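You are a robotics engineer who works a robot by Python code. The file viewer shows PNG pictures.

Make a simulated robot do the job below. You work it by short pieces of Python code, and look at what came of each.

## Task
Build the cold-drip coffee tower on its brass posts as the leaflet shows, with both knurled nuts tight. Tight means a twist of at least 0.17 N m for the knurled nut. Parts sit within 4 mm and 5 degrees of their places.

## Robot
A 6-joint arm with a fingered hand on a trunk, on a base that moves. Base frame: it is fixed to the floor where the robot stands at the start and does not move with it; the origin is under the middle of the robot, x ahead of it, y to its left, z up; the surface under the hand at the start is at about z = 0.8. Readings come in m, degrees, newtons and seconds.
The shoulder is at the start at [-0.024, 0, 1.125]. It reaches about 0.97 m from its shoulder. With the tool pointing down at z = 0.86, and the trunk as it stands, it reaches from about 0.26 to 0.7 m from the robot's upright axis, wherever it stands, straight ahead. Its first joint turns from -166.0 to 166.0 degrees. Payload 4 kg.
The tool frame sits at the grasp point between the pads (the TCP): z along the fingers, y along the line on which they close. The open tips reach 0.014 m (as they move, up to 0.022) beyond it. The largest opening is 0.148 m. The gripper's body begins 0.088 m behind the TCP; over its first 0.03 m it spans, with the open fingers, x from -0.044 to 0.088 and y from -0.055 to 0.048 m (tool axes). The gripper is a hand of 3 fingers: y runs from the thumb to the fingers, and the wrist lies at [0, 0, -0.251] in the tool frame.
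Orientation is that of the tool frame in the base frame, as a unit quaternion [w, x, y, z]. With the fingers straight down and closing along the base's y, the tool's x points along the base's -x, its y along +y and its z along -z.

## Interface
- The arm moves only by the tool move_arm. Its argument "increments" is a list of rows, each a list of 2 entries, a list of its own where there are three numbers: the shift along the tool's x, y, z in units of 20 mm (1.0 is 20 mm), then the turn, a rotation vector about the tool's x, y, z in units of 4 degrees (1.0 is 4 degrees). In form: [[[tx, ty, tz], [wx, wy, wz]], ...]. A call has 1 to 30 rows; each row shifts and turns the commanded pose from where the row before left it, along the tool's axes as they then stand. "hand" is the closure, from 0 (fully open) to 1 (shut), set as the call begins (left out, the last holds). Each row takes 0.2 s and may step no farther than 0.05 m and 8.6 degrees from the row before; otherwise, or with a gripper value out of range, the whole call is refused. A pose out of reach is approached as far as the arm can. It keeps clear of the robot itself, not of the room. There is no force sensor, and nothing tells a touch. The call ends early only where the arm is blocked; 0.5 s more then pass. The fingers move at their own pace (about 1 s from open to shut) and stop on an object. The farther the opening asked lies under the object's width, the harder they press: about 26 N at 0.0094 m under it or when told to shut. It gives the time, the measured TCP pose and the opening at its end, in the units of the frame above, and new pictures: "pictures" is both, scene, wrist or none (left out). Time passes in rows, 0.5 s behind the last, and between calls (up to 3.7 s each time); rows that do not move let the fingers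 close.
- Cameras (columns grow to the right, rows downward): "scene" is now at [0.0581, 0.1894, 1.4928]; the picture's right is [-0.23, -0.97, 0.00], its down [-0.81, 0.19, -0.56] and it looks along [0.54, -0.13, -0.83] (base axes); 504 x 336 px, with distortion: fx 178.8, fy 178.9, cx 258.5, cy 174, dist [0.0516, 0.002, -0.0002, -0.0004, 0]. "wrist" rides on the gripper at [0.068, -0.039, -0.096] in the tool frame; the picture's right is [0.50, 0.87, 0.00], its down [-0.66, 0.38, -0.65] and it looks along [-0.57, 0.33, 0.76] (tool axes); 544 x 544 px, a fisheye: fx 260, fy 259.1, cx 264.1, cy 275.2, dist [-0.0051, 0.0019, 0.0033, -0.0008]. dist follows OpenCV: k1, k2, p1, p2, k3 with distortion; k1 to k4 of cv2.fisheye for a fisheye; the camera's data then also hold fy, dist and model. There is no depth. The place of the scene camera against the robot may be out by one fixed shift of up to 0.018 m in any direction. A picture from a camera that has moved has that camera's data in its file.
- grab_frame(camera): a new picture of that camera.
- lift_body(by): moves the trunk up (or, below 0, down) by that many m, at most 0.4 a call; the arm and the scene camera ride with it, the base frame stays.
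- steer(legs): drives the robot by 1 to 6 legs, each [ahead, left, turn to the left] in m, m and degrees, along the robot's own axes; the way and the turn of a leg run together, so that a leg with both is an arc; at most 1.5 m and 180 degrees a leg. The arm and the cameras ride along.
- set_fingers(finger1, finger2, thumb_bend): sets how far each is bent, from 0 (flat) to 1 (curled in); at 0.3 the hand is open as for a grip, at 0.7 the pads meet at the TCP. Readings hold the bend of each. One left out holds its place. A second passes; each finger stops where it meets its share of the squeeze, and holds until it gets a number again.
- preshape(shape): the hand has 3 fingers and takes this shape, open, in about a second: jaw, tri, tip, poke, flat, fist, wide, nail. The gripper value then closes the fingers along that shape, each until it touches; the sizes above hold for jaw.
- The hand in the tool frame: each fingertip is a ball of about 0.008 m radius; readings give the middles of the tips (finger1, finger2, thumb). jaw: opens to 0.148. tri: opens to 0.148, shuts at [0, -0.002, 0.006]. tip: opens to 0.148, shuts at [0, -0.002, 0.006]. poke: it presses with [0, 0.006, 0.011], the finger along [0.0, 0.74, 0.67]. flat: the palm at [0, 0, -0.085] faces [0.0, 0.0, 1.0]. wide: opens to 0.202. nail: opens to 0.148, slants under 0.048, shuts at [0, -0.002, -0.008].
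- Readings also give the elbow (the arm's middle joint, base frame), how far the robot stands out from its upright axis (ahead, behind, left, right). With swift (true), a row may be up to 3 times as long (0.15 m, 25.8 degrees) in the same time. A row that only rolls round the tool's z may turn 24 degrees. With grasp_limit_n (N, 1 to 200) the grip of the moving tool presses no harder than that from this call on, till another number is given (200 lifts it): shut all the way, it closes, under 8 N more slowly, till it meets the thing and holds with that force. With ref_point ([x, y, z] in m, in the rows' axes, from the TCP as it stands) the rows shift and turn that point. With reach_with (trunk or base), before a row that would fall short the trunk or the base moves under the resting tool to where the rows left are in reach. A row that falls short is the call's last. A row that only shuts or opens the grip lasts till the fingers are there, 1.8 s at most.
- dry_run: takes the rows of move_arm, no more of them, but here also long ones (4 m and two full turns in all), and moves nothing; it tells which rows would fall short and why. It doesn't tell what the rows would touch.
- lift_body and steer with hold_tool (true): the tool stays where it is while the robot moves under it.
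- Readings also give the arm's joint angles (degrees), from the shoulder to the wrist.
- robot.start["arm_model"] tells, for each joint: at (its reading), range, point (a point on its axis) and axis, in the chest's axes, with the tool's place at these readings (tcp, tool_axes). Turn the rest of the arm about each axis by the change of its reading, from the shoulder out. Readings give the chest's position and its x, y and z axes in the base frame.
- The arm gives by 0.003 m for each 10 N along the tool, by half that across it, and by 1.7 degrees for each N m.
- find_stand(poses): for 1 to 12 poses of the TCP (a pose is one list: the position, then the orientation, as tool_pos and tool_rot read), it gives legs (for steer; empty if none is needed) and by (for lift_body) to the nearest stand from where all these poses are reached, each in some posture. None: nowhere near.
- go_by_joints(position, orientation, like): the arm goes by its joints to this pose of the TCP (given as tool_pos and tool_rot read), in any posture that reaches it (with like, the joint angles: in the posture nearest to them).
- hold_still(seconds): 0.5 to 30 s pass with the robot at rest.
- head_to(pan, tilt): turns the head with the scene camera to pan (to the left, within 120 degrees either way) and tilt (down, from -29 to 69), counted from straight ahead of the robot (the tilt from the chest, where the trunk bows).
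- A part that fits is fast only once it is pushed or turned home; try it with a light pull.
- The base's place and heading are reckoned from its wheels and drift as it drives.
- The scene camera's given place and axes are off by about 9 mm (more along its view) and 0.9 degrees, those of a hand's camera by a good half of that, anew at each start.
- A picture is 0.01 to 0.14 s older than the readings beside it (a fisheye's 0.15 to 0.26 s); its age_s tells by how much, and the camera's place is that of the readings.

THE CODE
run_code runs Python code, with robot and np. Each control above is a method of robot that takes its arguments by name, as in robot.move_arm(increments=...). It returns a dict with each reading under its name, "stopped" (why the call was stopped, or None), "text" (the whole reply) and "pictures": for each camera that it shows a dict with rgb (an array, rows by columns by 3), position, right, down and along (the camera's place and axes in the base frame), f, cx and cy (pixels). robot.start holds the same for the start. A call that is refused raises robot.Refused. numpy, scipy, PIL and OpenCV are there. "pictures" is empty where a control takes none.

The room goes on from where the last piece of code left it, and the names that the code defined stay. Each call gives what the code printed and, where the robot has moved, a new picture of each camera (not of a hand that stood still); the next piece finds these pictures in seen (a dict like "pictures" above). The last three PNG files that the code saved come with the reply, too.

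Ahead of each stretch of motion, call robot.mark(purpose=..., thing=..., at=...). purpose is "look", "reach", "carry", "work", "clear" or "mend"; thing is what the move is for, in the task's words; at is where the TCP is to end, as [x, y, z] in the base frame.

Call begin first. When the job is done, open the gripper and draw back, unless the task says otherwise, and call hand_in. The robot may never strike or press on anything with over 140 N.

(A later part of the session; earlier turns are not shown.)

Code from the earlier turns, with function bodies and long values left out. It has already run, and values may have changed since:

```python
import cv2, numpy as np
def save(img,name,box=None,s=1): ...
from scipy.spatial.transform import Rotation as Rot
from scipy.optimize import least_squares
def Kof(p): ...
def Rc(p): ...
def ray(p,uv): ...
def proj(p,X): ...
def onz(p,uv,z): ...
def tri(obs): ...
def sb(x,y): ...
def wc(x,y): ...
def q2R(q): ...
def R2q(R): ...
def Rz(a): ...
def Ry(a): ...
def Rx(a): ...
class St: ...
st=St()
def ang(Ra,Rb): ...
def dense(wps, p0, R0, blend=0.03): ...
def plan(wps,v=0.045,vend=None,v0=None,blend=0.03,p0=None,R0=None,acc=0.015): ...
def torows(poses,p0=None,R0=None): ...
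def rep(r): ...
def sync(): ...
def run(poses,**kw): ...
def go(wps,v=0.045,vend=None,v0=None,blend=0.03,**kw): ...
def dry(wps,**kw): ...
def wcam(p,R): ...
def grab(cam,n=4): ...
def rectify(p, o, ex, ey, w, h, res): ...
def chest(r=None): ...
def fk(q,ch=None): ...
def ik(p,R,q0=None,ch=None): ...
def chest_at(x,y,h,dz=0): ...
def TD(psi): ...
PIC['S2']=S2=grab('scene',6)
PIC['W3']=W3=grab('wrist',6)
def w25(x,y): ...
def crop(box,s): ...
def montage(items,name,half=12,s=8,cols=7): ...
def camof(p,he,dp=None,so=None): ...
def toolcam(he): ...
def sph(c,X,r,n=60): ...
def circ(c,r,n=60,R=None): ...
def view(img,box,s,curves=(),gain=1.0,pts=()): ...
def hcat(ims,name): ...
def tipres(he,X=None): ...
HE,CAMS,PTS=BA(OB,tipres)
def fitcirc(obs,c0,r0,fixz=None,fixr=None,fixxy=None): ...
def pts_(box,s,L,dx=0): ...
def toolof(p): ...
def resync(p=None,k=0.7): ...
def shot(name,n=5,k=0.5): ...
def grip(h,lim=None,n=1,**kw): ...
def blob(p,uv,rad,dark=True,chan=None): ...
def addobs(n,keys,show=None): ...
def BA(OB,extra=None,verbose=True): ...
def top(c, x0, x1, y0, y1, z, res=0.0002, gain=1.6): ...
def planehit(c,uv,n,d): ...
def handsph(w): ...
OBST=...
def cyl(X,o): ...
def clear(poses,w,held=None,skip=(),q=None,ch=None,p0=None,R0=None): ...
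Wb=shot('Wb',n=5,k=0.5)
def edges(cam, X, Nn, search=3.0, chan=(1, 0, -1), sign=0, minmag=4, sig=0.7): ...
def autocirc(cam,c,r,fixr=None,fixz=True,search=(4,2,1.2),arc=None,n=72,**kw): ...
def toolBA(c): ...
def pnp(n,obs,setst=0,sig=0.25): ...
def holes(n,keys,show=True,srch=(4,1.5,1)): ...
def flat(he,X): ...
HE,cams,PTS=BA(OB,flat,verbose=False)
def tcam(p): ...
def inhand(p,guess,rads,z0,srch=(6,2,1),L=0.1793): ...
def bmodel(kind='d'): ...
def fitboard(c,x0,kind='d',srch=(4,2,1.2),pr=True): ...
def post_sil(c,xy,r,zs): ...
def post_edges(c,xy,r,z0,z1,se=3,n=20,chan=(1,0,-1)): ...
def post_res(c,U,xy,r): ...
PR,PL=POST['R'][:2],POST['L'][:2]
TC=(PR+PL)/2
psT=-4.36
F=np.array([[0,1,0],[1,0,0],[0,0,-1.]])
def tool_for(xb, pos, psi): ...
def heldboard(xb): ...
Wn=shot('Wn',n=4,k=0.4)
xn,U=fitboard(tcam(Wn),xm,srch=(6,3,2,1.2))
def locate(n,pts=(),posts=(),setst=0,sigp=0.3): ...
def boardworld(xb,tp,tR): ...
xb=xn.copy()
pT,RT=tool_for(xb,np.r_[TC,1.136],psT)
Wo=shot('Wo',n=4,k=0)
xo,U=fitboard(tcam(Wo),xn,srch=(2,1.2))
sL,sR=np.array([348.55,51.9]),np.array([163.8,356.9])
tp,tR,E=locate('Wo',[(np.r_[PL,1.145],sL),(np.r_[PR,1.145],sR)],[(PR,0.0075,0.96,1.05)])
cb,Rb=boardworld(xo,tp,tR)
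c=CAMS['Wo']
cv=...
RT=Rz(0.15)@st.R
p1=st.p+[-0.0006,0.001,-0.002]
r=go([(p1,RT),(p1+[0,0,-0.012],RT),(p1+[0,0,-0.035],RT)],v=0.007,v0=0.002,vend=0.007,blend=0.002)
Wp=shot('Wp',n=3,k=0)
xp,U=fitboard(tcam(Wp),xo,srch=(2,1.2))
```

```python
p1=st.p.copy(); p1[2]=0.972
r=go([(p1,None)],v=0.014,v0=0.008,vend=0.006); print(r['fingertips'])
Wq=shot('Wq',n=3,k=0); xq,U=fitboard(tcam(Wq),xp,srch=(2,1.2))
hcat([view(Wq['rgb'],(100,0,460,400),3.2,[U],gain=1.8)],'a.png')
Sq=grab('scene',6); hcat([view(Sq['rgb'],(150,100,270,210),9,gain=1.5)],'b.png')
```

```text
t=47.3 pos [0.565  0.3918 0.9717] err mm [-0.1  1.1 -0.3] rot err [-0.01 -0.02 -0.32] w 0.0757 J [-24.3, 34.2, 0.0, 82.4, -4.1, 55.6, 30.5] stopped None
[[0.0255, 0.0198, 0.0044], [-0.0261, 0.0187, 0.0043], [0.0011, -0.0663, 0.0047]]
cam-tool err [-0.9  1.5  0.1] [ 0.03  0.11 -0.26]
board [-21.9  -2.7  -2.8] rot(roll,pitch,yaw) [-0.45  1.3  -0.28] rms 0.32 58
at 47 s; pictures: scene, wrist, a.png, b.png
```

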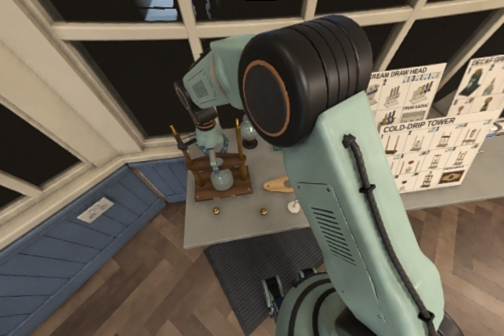

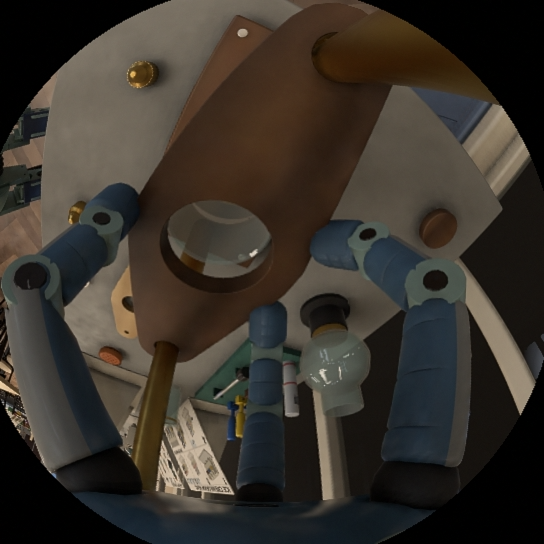

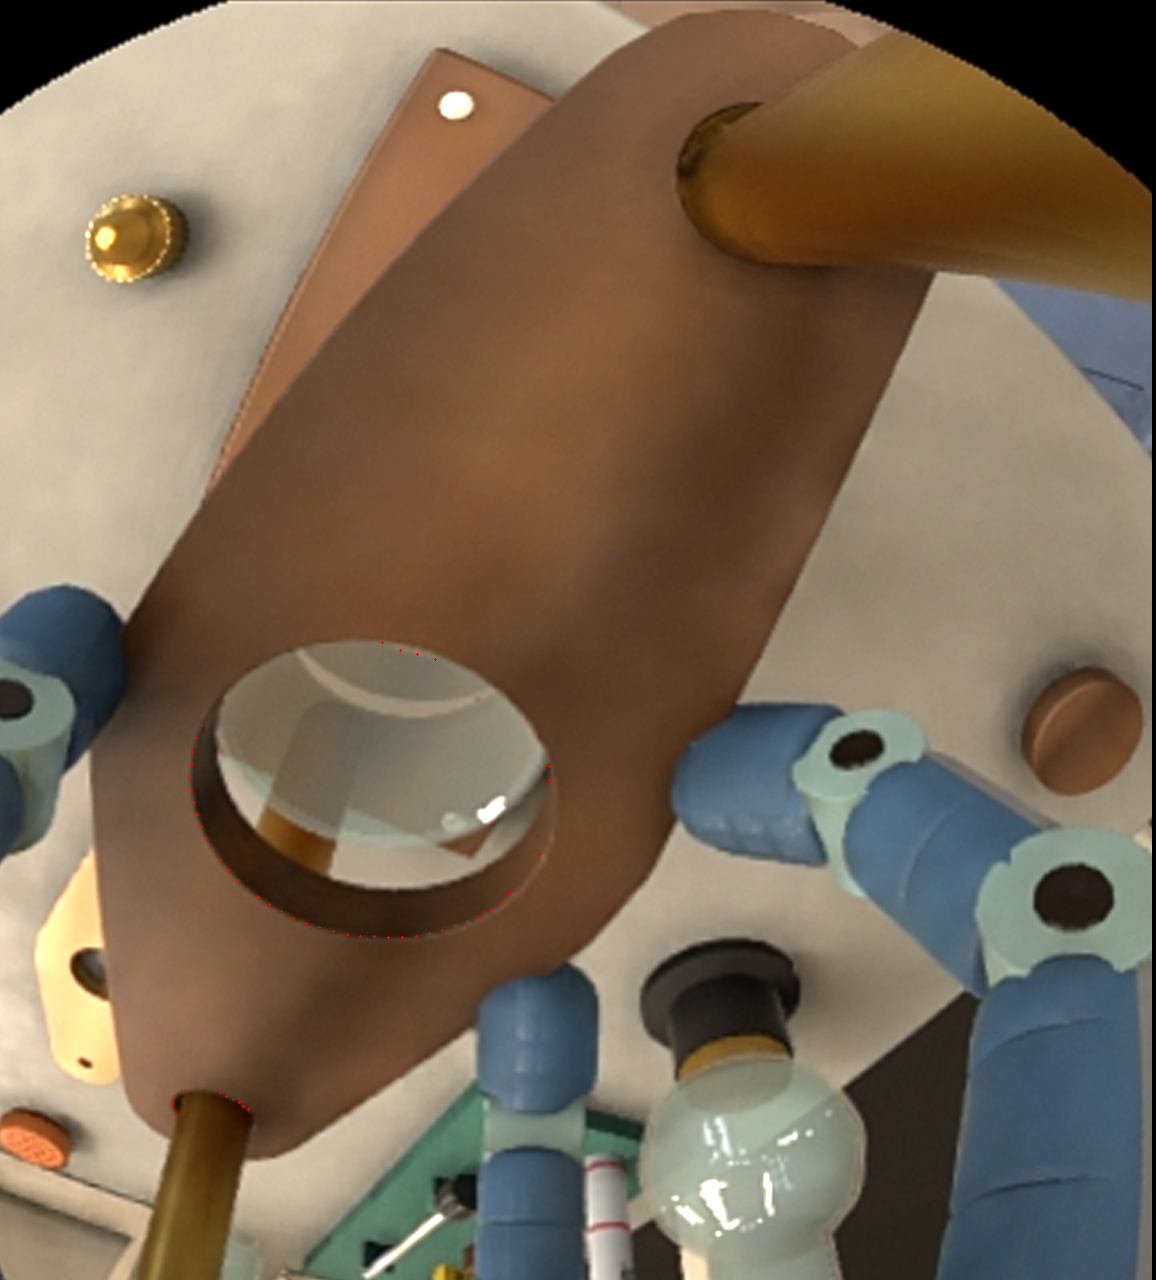

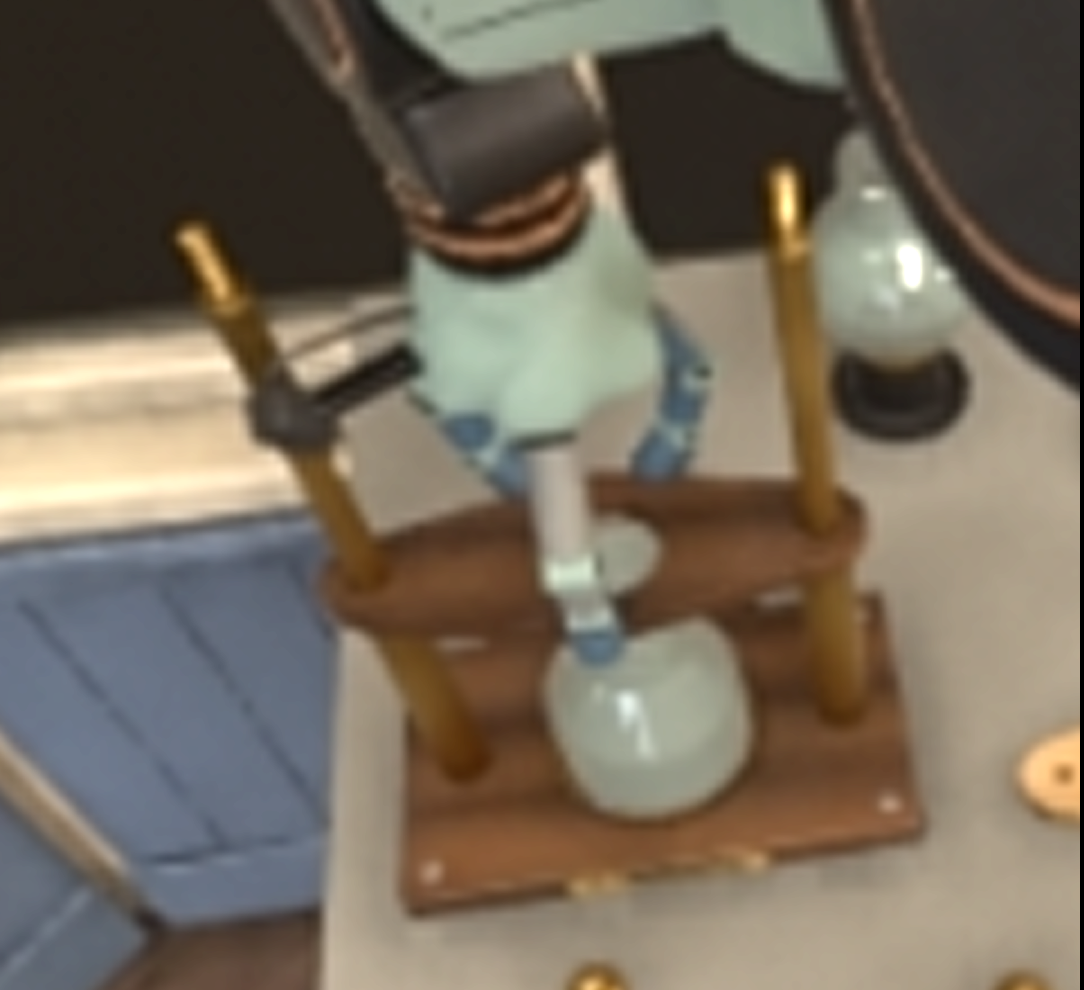

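```python
def zon(c,uv,xy):
    d=ray(c,uv);o=c['position'];t=(np.array(xy)-o[:2])@d[:2]/(d[:2]@d[:2]);return o+t*d
print(zon(CAMS['Wp'],crop((130,0),3.3)(242,748),PR),zon(CAMS['W4'],crop((190,215),6)(171,874),PR),zon(CAMS['W4'],crop((190,215),6)(1208,864),PL))
p1=st.p.copy(); p1[2]=0.9600; p1[1]-=0.0005
r=go([(p1,None)],v=0.005,v0=0.005,vend=0.003); print(r['fingertips'])
Wr=shot('Wr',n=3,k=0); xr,U=fitboard(tcam(Wr),xq,srch=(5,2,1.2))
hcat([view(Wq['rgb'],(120,0,420,380),2.3,gain=1.8),view(Wr['rgb'],(120,0,420,380),2.3,gain=1.8)],'a.png')
```

```text
[0.5359 0.3003 0.9424] [0.537  0.301  0.9486] [0.5506 0.4794 0.9491]
t=48.1 pos [0.5656 0.3919 0.965 ] err mm [0.5 1.7 5. ] rot err [ 0.07 -0.1  -0.41] w 0.0759 J [-24.1, 34.9, 0.0, 82.6, -4.0, 54.7, 30.3] stopped None
[[0.0246, 0.0182, 0.0039], [-0.0262, 0.0175, 0.0042], [0.0011, -0.0663, 0.0047]]
cam-tool err [-0.1  1.1  3.5] [ 0.15 -0.01 -0.38]
board [-22.4  -2.   -2.1] rot(roll,pitch,yaw) [-0.35  0.78 -0.23] rms 0.25 63
at 48 s; pictures: scene, wrist, a.png
```

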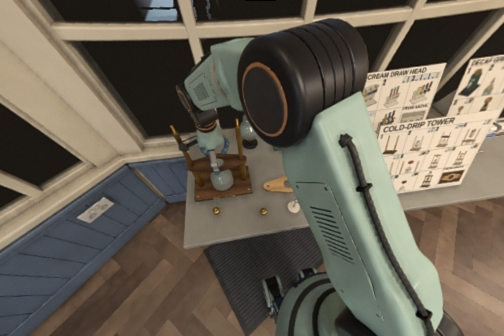

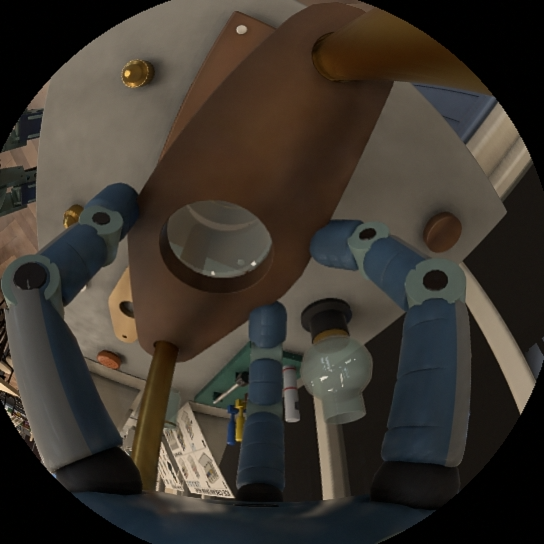

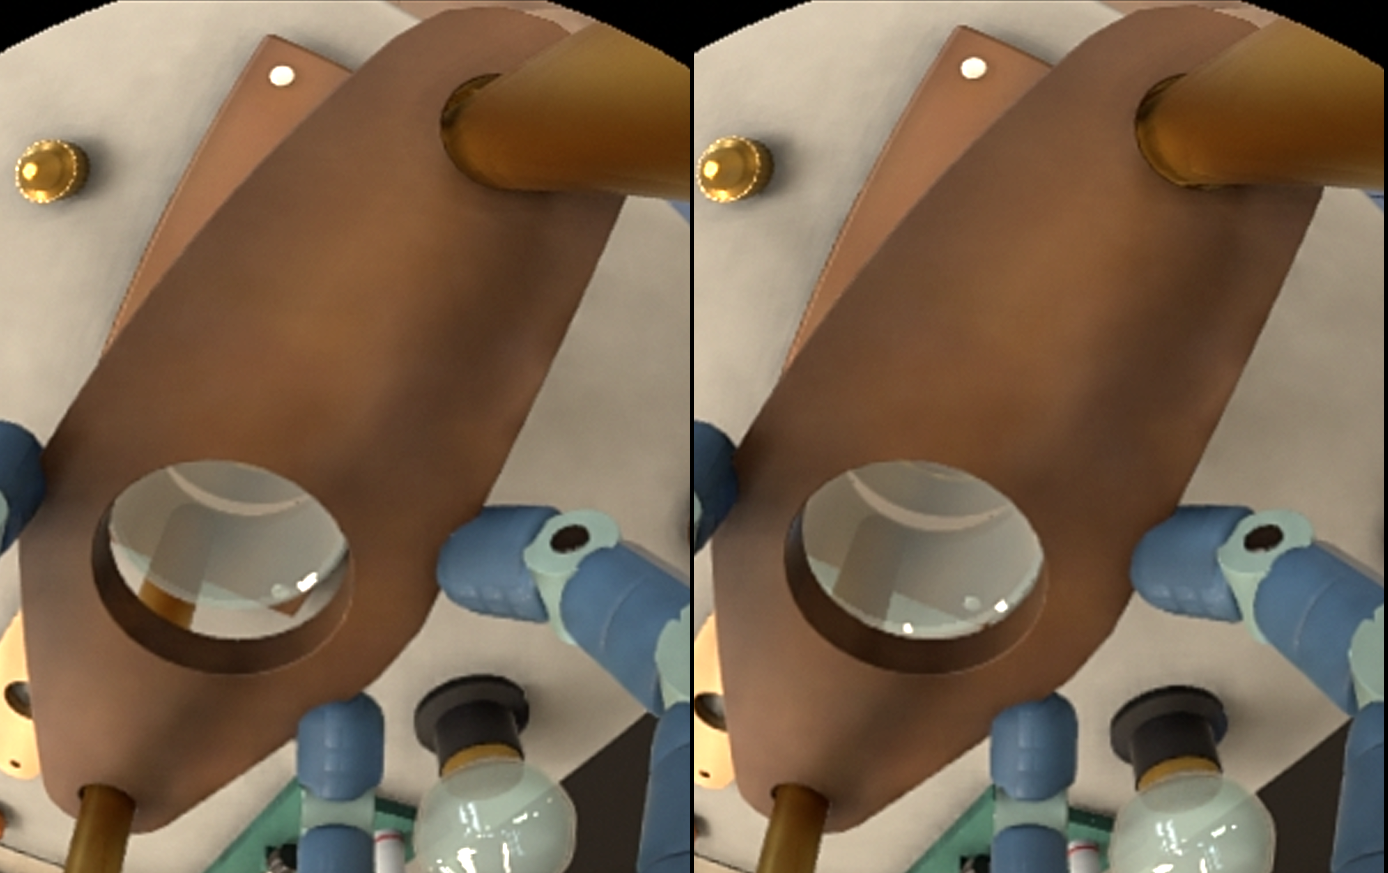

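```python
hcat([view(Wb['rgb'],(135,340,235,470),6,gain=1.8),view(W3['rgb'],(75,245,150,335),8,gain=1.8)],'a.png')
hcat([view(W3['rgb'],(0,100,200,420),3.5,gain=1.5),view(Wn['rgb'],(90,280,260,470),4,gain=1.3)],'b.png')
```

```text
at 48 s; pictures: a.png, b.png
```

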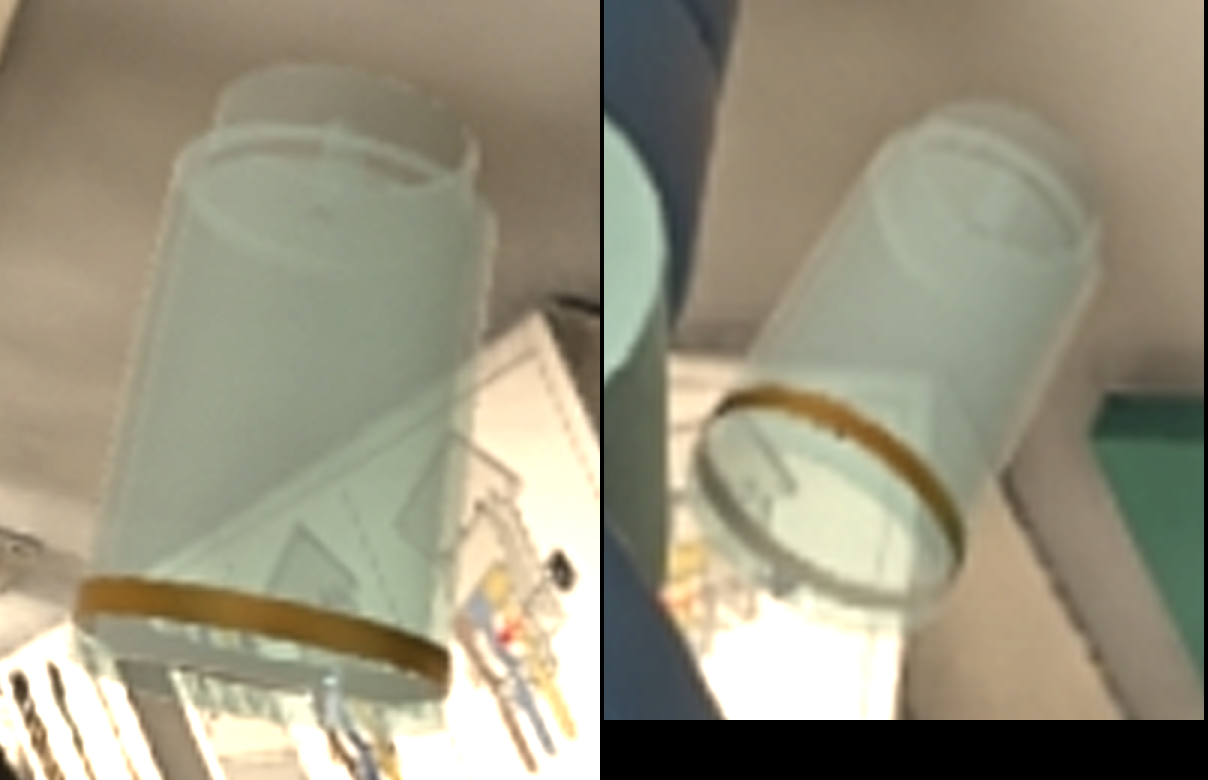

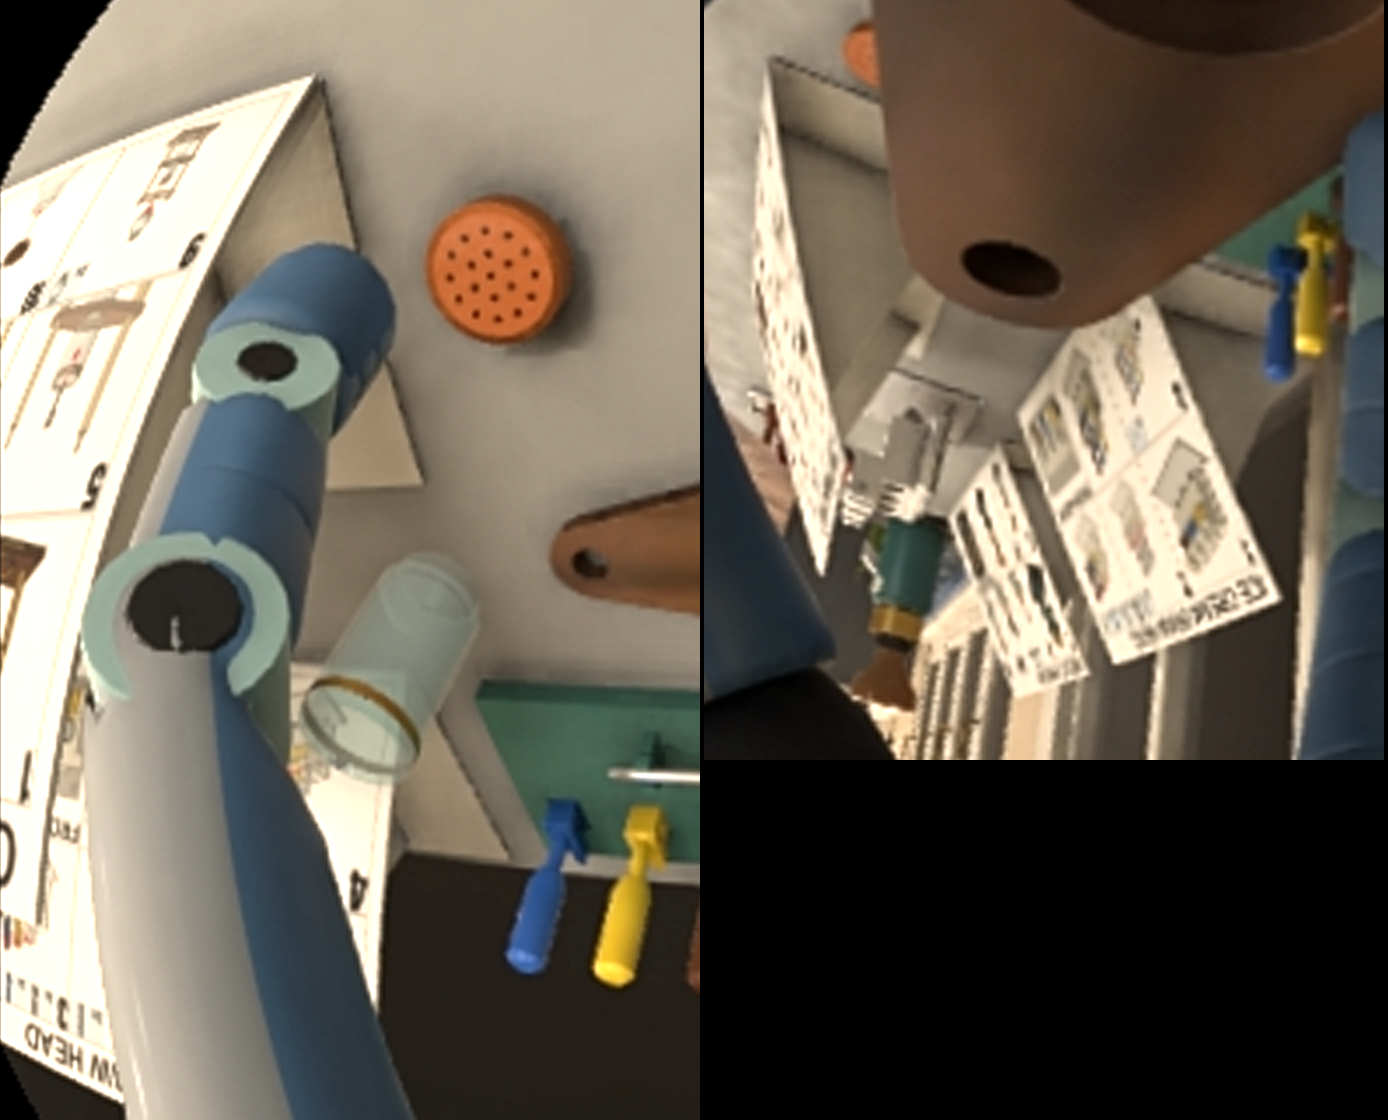

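```python
C=CAMS
bb=pts_((135,340),6,[(76,600),(150,596),(270,612),(380,642),(448,680),(270,678),(160,655)])
b3=pts_((75,245),8,[(695,445),(770,395),(860,425),(930,485),(964,550),(910,600),(820,590),(735,530)],604)
tb=fitcirc([(C['Wb'],bb),(C['W3'],b3)],(0.6,-0.2,0.89),0.029); print('band',tb); TU=tb[0][:2]
print('foot',fitcirc([(C['Wb'],pts_((135,340),6,[(216,105),(260,72),(330,62),(420,85),(478,145)])),(C['W3'],pts_((75,245),8,[(915,118),(965,98),(1040,125),(1090,190)],604))],np.r_[TU,0.8],0.023,fixxy=TU,fixz=0.799))
print('step',fitcirc([(C['Wb'],pts_((135,340),6,[(176,160),(240,127),(330,128),(420,155),(495,220)]))],np.r_[TU,0.815],0.028,fixxy=TU,fixr=0.028))
print('rim',fitcirc([(C['W3'],pts_((75,245),8,[(690,495),(740,575),(830,622),(905,632)],604)),(C['Wb'],pts_((135,340),6,[(260,712),(380,730)]))],np.r_[TU,0.9],0.028,fixxy=TU,fixr=0.028))
print('ice leaflet bottom',onz(C['Wb'],crop((135,340),6)(538,312),0.803))
print('ice top',tri([(C['Wn'],crop((90,280),4)(1283-704,600)),(S2,(351,74))]))
print('cold top',tri([(C['W2'],(301,351)),(C['W1'],w25(1044,870))]), PTS['lf'])
print('rim r',tri([(C['W3'],w25(377,935)),(C['Wb'],w25(842,1190))]))
```

```text
band (array([ 0.5934, -0.215 ,  0.8866]), 0.0321, 3.45)
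foot (array([ 0.5934, -0.215 ,  0.799 ]), 0.0348, 2.47)
step (array([ 0.5934, -0.215 ,  0.8063]), 0.028, 5.17)
rim (array([ 0.5934, -0.215 ,  0.9012]), 0.028, 1.54)
ice leaflet bottom [ 0.6398 -0.2538  0.803 ]
ice top (array([ 0.7769, -0.2163,  1.0814]), [array([0.5, 1.2]), array([-0.2,  1. ])])
cold top (array([ 0.4766, -0.1782,  1.0659]), [array([-0.2,  0.1]), array([ 0.1, -0.1])]) [ 0.3289 -0.1683  0.8063]
rim r (array([ 0.7462, -0.1779,  0.9183]), [array([-0.2, -0.3]), array([0.5, 0.3])])
at 48 s; pictures: none, as the robot has not moved
```

```python
cb_=crop((135,340),6); c3_=crop((75,245),8)
X,res=tri([(C['Wb'],cb_(262,643)),(C['W3'],c3_(830-604,497))]); print(X,res)
Ub=np.array([cb_(*u) for u in [(76,600),(448,680),(122,380),(478,400),(160,210),(493,260)]]); U3=np.array([c3_(x-604,y) for x,y in [(748,368),(868,168),(1000,468),(1092,290)]])
s=least_squares(lambda x:np.r_[post_res(C['Wb'],Ub,x[:2],x[2]),post_res(C['W3'],U3,x[:2],x[2])],np.r_[X[:2],0.028],x_scale=1e-3); print(s.x,s.fun.round(1)); TU=s.x[:2]; rT=s.x[2]
c=C['Wb'];c3=C['W3']
L=[(0.799,0.0235),(0.813,rT),(0.890,rT),(0.900,rT)]
hcat([view(Wb['rgb'],(135,340,235,470),6,[proj(c,circ(np.r_[TU,z],r,40)) for z,r in L],gain=1.8),view(W3['rgb'],(75,245,150,335),8,[proj(c3,circ(np.r_[TU,z],r,40)) for z,r in L],gain=1.8)],'a.png')
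```

```text
[ 0.5825 -0.2021  0.8955] [array([-0.2, -0.4]), array([-0.1,  0.2])]
[ 0.5825 -0.2019  0.0289] [ 0.1  0.1  0.1  0.3  0.4  0.2 -0.8  0.  -0.6 -0.3]
at 48 s; pictures: a.png
```

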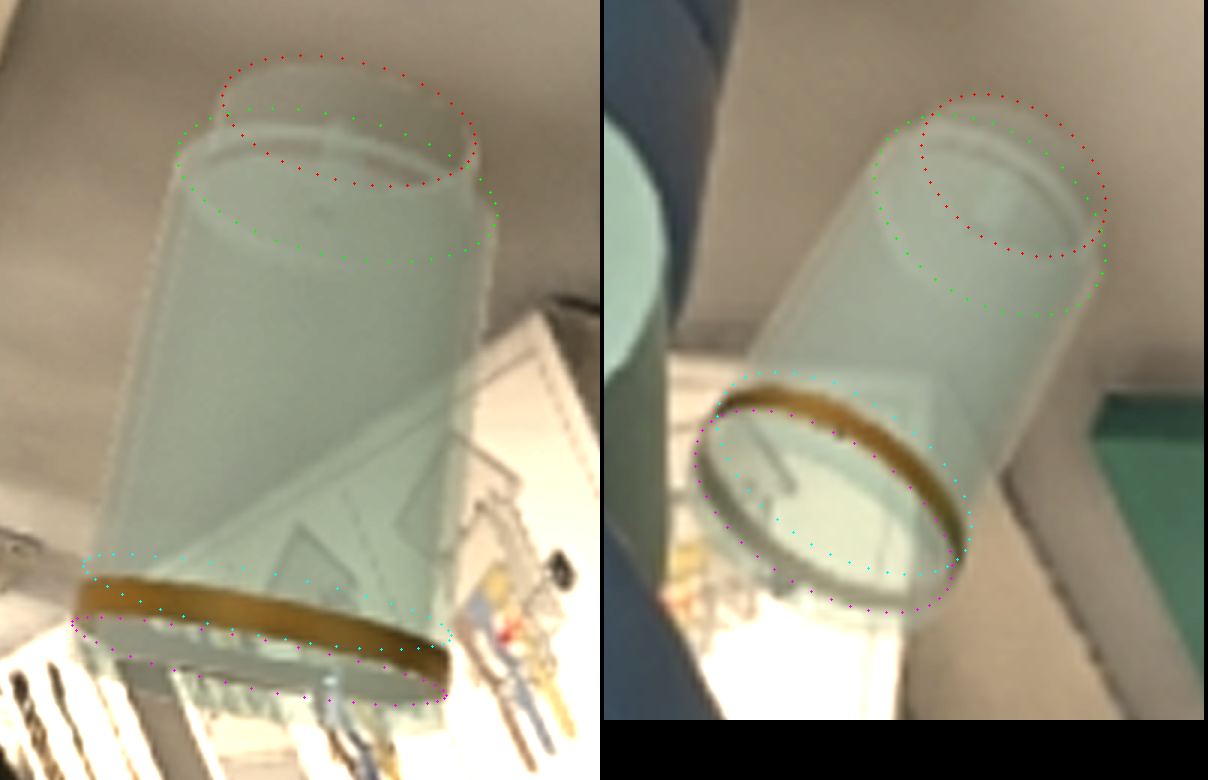

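```python
robot.mark(purpose='clear',thing='dark shelf',at=[0.43,0.39,1.0])
r=run([(st.p+[0,-0.001,0.002],st.R),(st.p+[0,-0.0015,0.004],st.R),(st.p+[0,-0.0015,0.004],st.R),(st.p+[0,-0.0015,0.004],st.R)],hand=0.13); print(r['fingertips'])
Ws=shot('Ws',n=3,k=0.4); xs,U=fitboard(tcam(Ws),xr,srch=(5,2,1.2))
hcat([view(Ws['rgb'],(60,0,480,400),2.5,gain=1.8)],'a.png')
OBST['tube']=(TU,0.8,0.906,0.029); OBST['leaf']=(np.array([0.472,-0.183]),1.0,1.066,0.008); OBST['leafb']=(np.array([0.43,-0.18]),0.8,1.0,0.012)
OBST['shelfR']=(PR,0.95,0.962,0.02);OBST['shelfC']=(TC,0.95,0.962,0.039);OBST['shelfL']=(PL,0.95,0.962,0.02)
W=[(st.p+[-0.004,0,0.035],None),((0.43,0.398,1.005),TD(-4)),((0.425,0.22,1.0),TD(-4)),((0.56,-0.05,0.96),TD(-4)),((TU[0],TU[1]+0.01,0.945),TD(-4)),((TU[0],TU[1],0.935),TD(-4))]
ps=plan(W,blend=0.03,v0=0.01); clear(ps,0.128)
```

```text
t=49.4 pos [0.5643 0.3907 0.963 ] err mm [-0.8  2.  -1. ] rot err [-0.01 -0.02 -0.41] w 0.1295 J [-24.1, 34.7, 0.0, 83.0, -4.1, 54.5, 30.3] stopped None
[[0.0631, 0.0352, 0.0059], [-0.0633, 0.0368, 0.0057], [-0.0004, -0.0744, 0.0059]]
resync [-0.6  1.5 -0.5] [ 0.05  0.   -0.41]
board [-22.8  -1.   -0.7] rot(roll,pitch,yaw) [-0.34  0.93 -0.05] rms 0.32 63
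20 rows; clear {'postR': (0.004, 2, 14), 'postL': (-0.0, 0, 30), 'carafe': (0.021, 0, 29), 'tube': (0.028, 17, 19), 'leaf': (0.015, 18, 24), 'leafb': (0.05, 18, 24), 'shelfR': (0.024, 2, 19), 'shelfC': (0.005, 0, 29), 'shelfL': (0.024, 2, 9)} ik 0.0 qend [ 33.  51.   0.  58.   5.  65. -31.] J7 -31.0 37.0 J6min 43.0
at 49 s; pictures: scene, wrist, a.png
```

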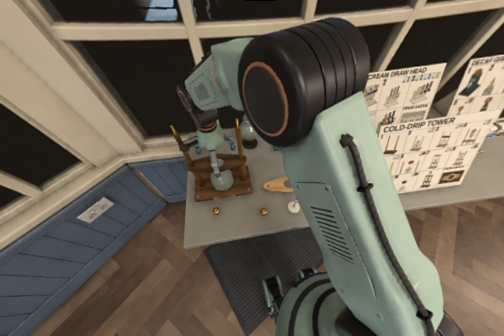

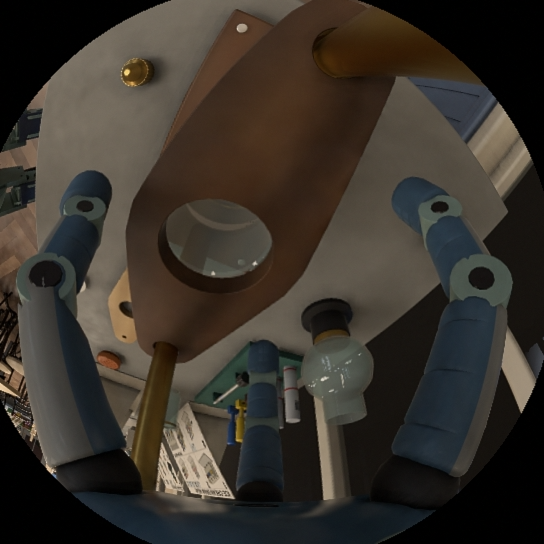

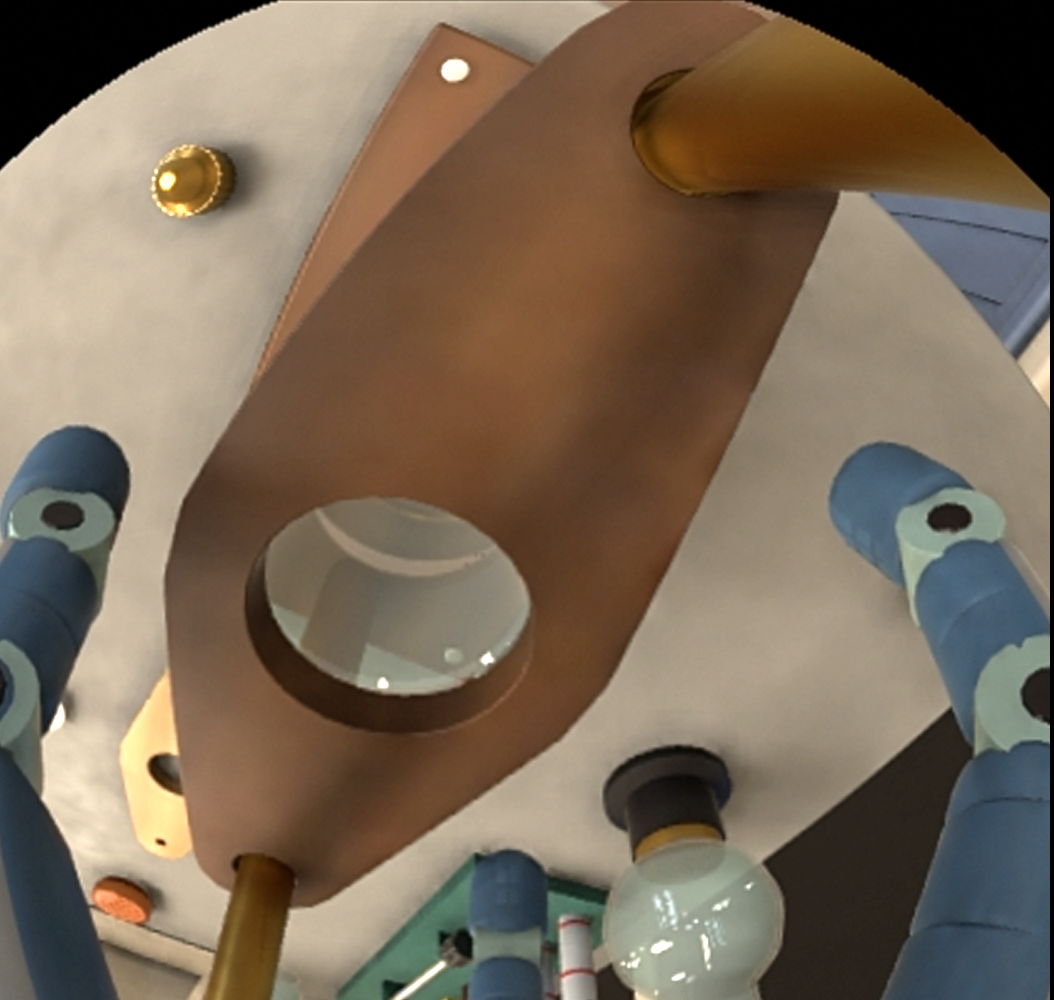

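```python
W=[(st.p+[-0.004,0,0.035],None),((0.43,0.400,1.005),TD(-4)),((0.425,0.22,1.0),TD(-4)),((0.575,-0.05,0.96),TD(-4)),((TU[0]+0.002,TU[1]+0.01,0.945),TD(-4)),((TU[0],TU[1],0.935),TD(-4))]
ps=plan(W,blend=0.03,v0=0.008,v=0.04); clear(ps,0.128)
robot.mark(purpose='reach',thing='glass tube',at=[float(TU[0]),float(TU[1]),0.888])
r=run(ps)
Wt=shot('Wt',n=3,k=0.5); c=CAMS['Wt']
L=[(0.800,0.0235),(0.8145,rT),(0.893,rT),(0.906,rT)]
hcat([view(Wt['rgb'],(60,60,480,420),3,[proj(c,circ(np.r_[TU,z],r,40)) for z,r in L],gain=1.6)],'a.png')
```

```text
22 rows; clear {'postR': (0.005, 2, 14), 'postL': (-0.0, 0, 30), 'carafe': (0.021, 0, 29), 'tube': (0.029, 19, 19), 'leaf': (0.017, 20, 24), 'leafb': (0.053, 21, 24), 'shelfR': (0.025, 2, 19), 'shelfC': (0.005, 0, 29), 'shelfL': (0.024, 2, 9)} ik 0.0 qend [ 33.  51.   0.  58.   5.  65. -31.] J7 -31.0 38.0 J6min 43.0
t=54.2 pos [ 0.5841 -0.2026  0.9361] err mm [ 1.6 -0.7  1.1] rot err [0.25 0.23 0.19] w 0.1312 J [33.4, 51.2, 0.0, 56.9, 4.7, 65.9, -31.5] stopped None
resync [ 0.7 -0.   0.3] [0.32 0.23 0.24]
at 54 s; pictures: scene, wrist, a.png
```

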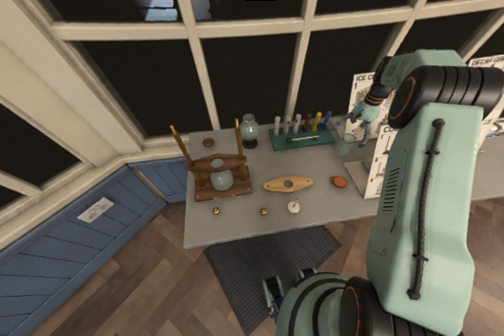

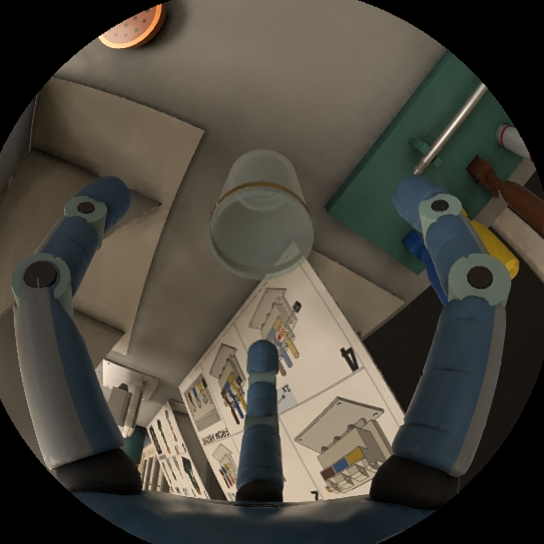

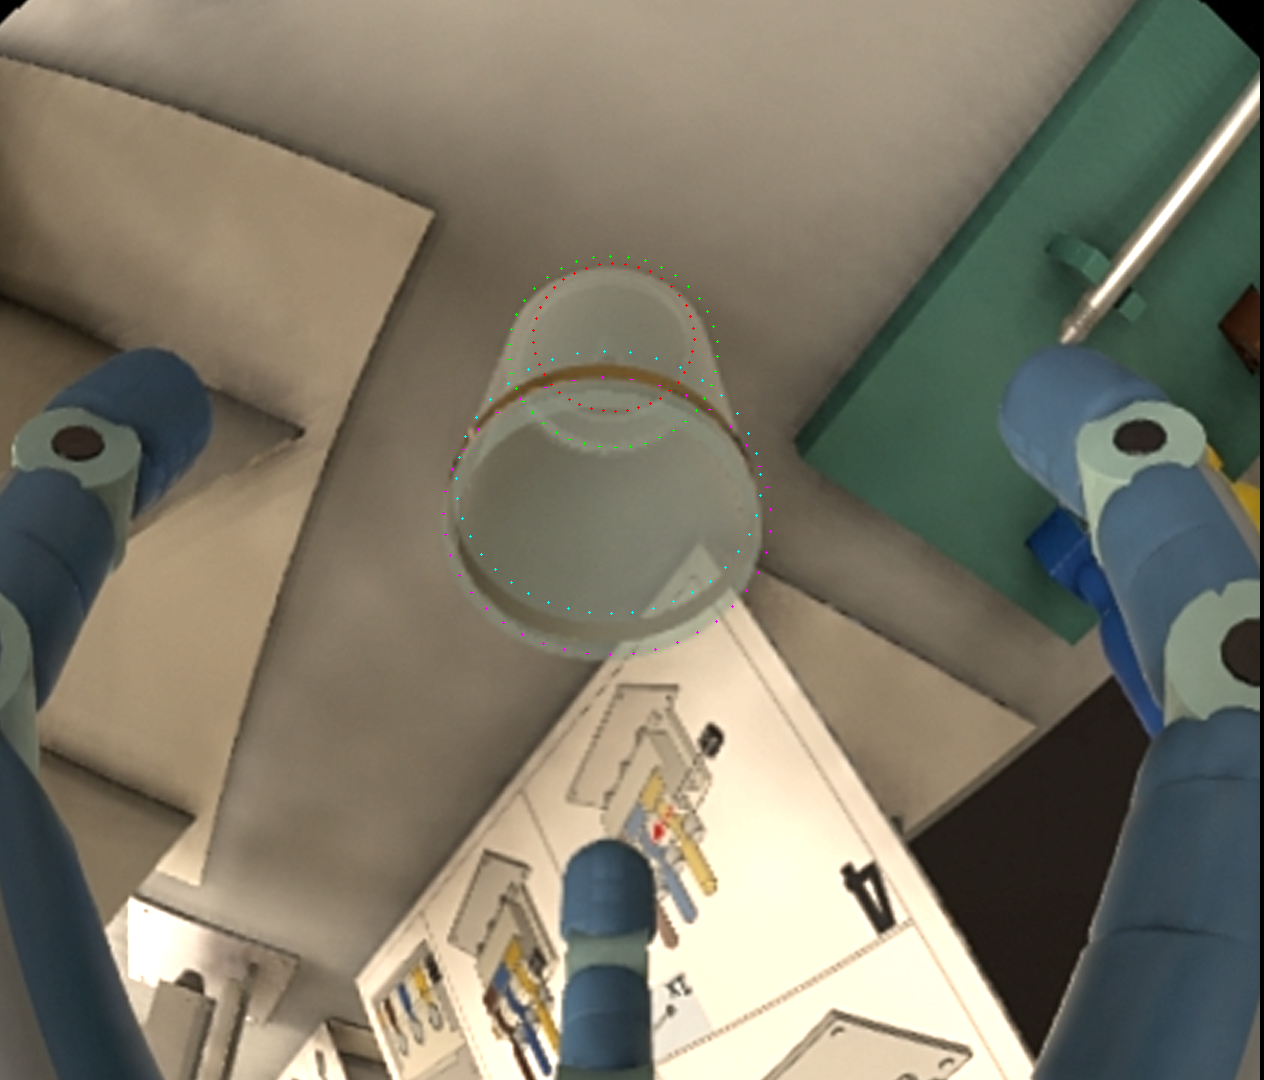

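```python
tc=tcam(Wt)
rim=pts_((60,60),3,[(443,515),(605,386),(763,520),(608,659),(490,425),(720,428),(495,612),(718,615)])
f=fitcirc([(tc,rim)],(0,0,-0.03),0.0288,fixr=0.0288); print(f)
d=st.R@F@f[0]; tgt=st.p+d; print(tgt)
tgt=np.r_[(tgt[:2]+TU)/2,0.889]
r=go([(tgt+[0,0,0.02],TD(-4)),(tgt,TD(-4))],v=0.018,vend=0.008,blend=0.01)
Wu=shot('Wu',n=2,k=0.4)
hcat([view(Wu['rgb'],(60,100,480,420),2,gain=1.6)],'a.png')
r=grip(1.0,12)
Wv=shot('Wv',n=3,k=0)
hcat([view(Wv['rgb'],(130,130,400,380),4.5,gain=1.8)],'b.png')
```

```text
(array([ 0.0003, -0.0027, -0.0309]), 0.0288, 0.78)
[ 0.583  -0.2045  0.9042]
t=55.2 pos [ 0.5829 -0.2018  0.8893] err mm [0.1 1.4 0.3] rot err [-0.31  0.34 -0.3 ] w 0.1312 J [33.0, 54.2, 0.0, 58.8, 4.2, 60.7, -30.7] stopped None
resync [-1.   0.6  0.2] [-0.3   0.31 -0.3 ]
t=59.0 pos [ 0.5829 -0.2017  0.8895] err mm [0.6 1.2 0.4] rot err [-0.28  0.13 -0.18] w 0.0529 J [33.0, 54.1, 0.0, 58.9, 4.2, 60.7, -30.7] stopped None
[0.55, 0.56, 0.56] [[0.0306, 0.0172, 0.0063], [-0.0291, 0.017, 0.0065], [0.0004, -0.0341, 0.0059]]
cam-tool err [-1.2  0.   0.2] [-0.18  0.14 -0.18]
at 59 s; pictures: scene, wrist, a.png, b.png
```

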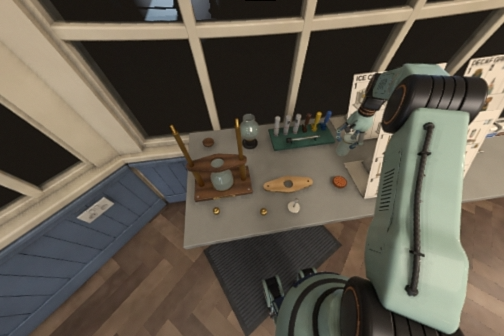

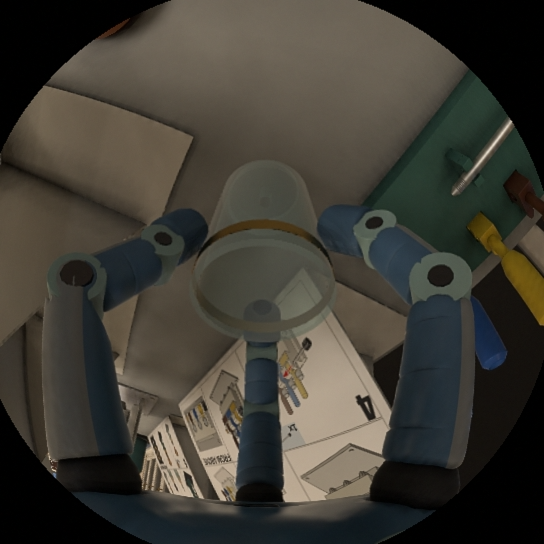

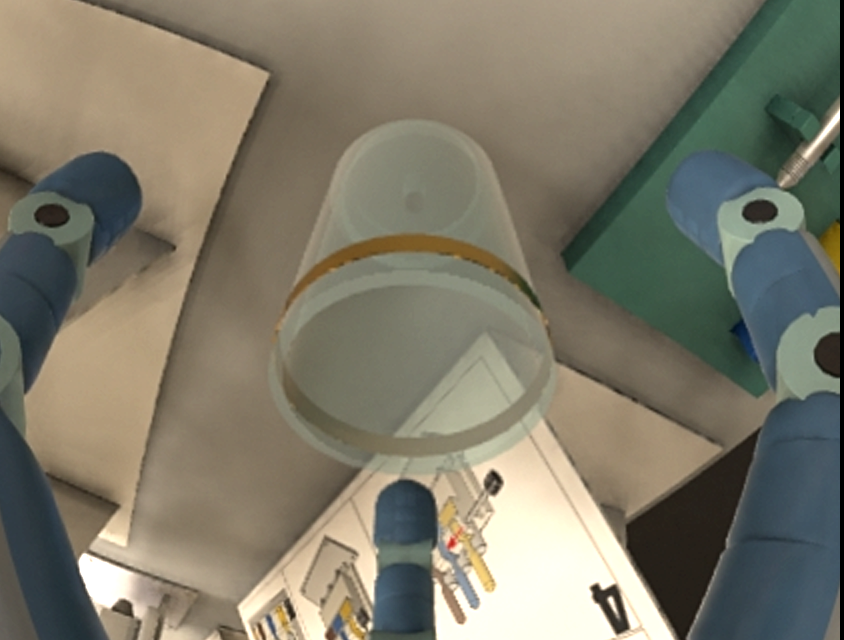

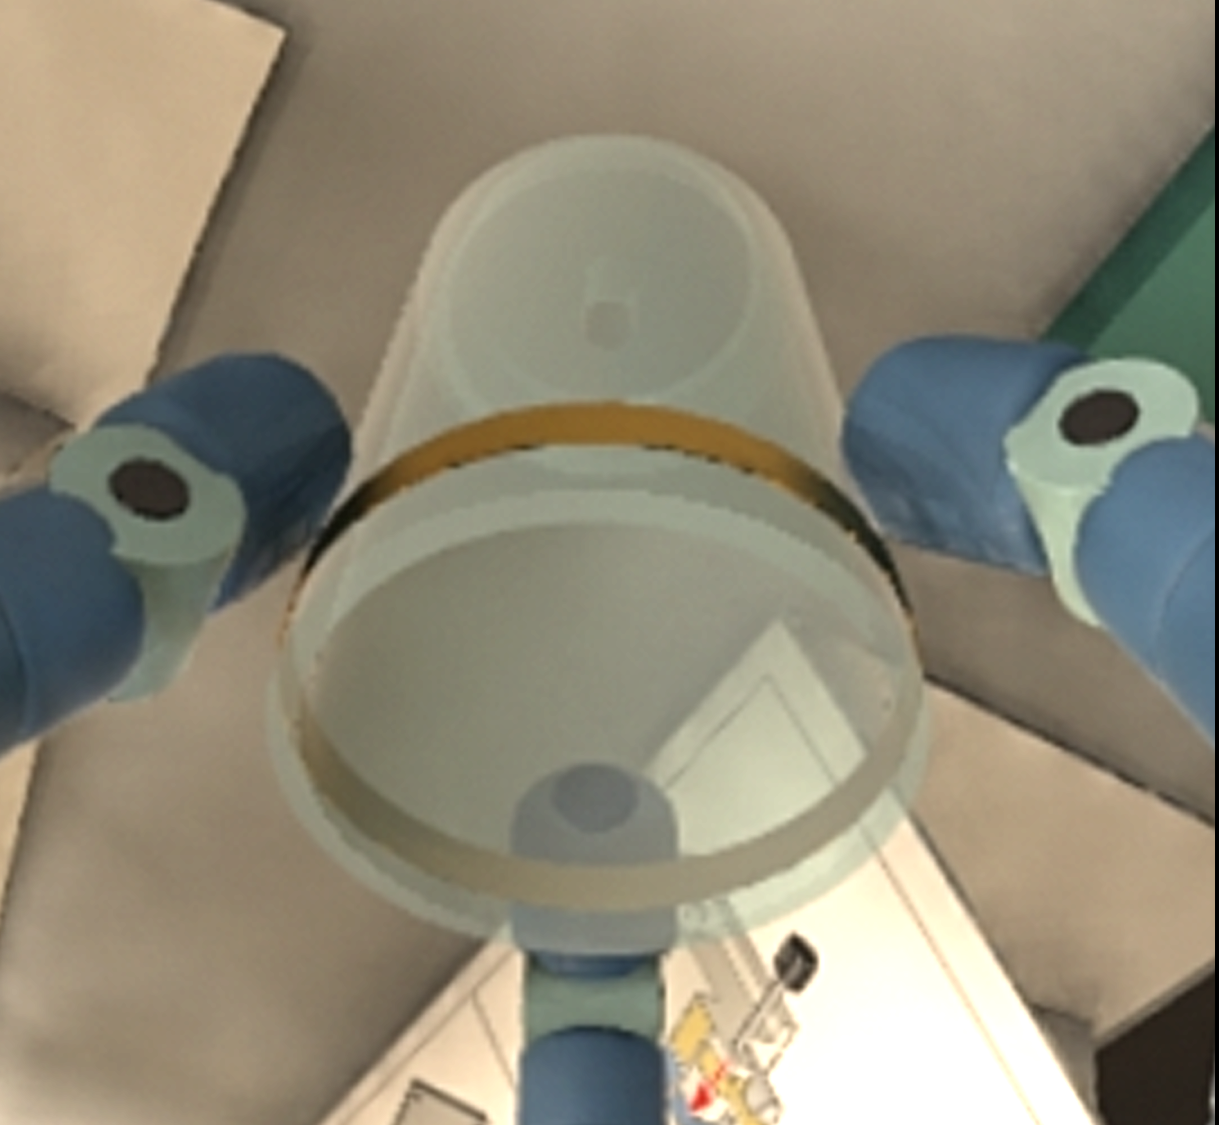

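```python
tc=tcam(Wv); cv_=crop((130,130),4.5)
rim=[cv_(*u) for u in [(266,705),(600,490),(930,705),(600,957),(380,555),(820,560),(370,885),(830,885)]]
fr=fitcirc([(tc,rim)],(0,0,0.016),0.0288,fixr=0.0288); print('rim',fr)
bt=[cv_(*u) for u in [(605,133),(500,160),(440,215),(710,160),(785,230)]]
fb=fitcirc([(tc,bt)],(0,0,-0.075),0.0288,fixr=0.028,fixz=fr[0][2]-0.091); print('step',fb)
heldT=np.array([[0,0,z,0.029] for z in (0.0,0.03,0.06)])
W=[((TU[0],TU[1]+0.003,0.925),None),((0.575,-0.07,0.975),TD(5)),((0.43,0.22,1.075),TD(45)),((0.43,0.395,1.08),TD(56)),((TC[0]-0.01,TC[1]+0.001,1.078),TD(56)),((TC[0],TC[1],1.06),TD(56))]
ps=plan(W,blend=0.03,v0=0.008,v=0.04,vend=0.008); clear(ps,0.053,heldT,skip=('tube',))
```

```text
rim (array([ 0.0007, -0.0002,  0.0168]), 0.0288, 0.83)
step (array([-0.0002,  0.0013, -0.0742]), 0.028, 0.76)
23 rows; clear {'postR': (0.022, 16, 14), 'postL': (0.028, 22, 4), 'carafe': (0.025, 22, 39), 'leaf': (0.031, 2, 24), 'shelfR': (0.05, 22, 39), 'shelfC': (0.009, 22, 39), 'shelfL': (0.05, 22, 39)} ik 0.0 qend [-25.  26.   0.  81.  -4.  66. -29.] J7 -37.0 -23.0 J6min 53.0
at 59 s; pictures: none, as the robot has not moved
```

```python
robot.mark(purpose='carry',thing='glass tube',at=[float(TC[0]),float(TC[1]),1.037])
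r=run(ps); print(r['fingertips'])
Ww=shot('Ww',n=4,k=0); c=CAMS['Ww']
cv=[proj(c,circ(np.r_[TC,0.962],0.0248,40)),np.vstack([proj(c,circ(np.r_[xy,0.962],0.0087,20)) for xy in (PR,PL)]),proj(c,[PTS[k] for k in('sFR','sFL','lL','lR')])]
hcat([view(Ww['rgb'],(60,40,480,380),3.3,cv,gain=1.8)],'a.png')
```

```text
t=64.1 pos [0.5439 0.3911 1.0592] err mm [ 0.2  1.2 -0.8] rot err [-0.03 -0.11 -0.08] w 0.0525 J [-25.5, 26.5, 0.0, 80.9, -3.8, 65.8, -29.2] stopped None
[[0.031, 0.0158, 0.0064], [-0.0288, 0.0157, 0.0053], [0.0004, -0.0341, 0.0059]]
cam-tool err [-0.   0.3 -1.4] [-0.23 -0.07 -0.02]
at 64 s; pictures: scene, wrist, a.png
```

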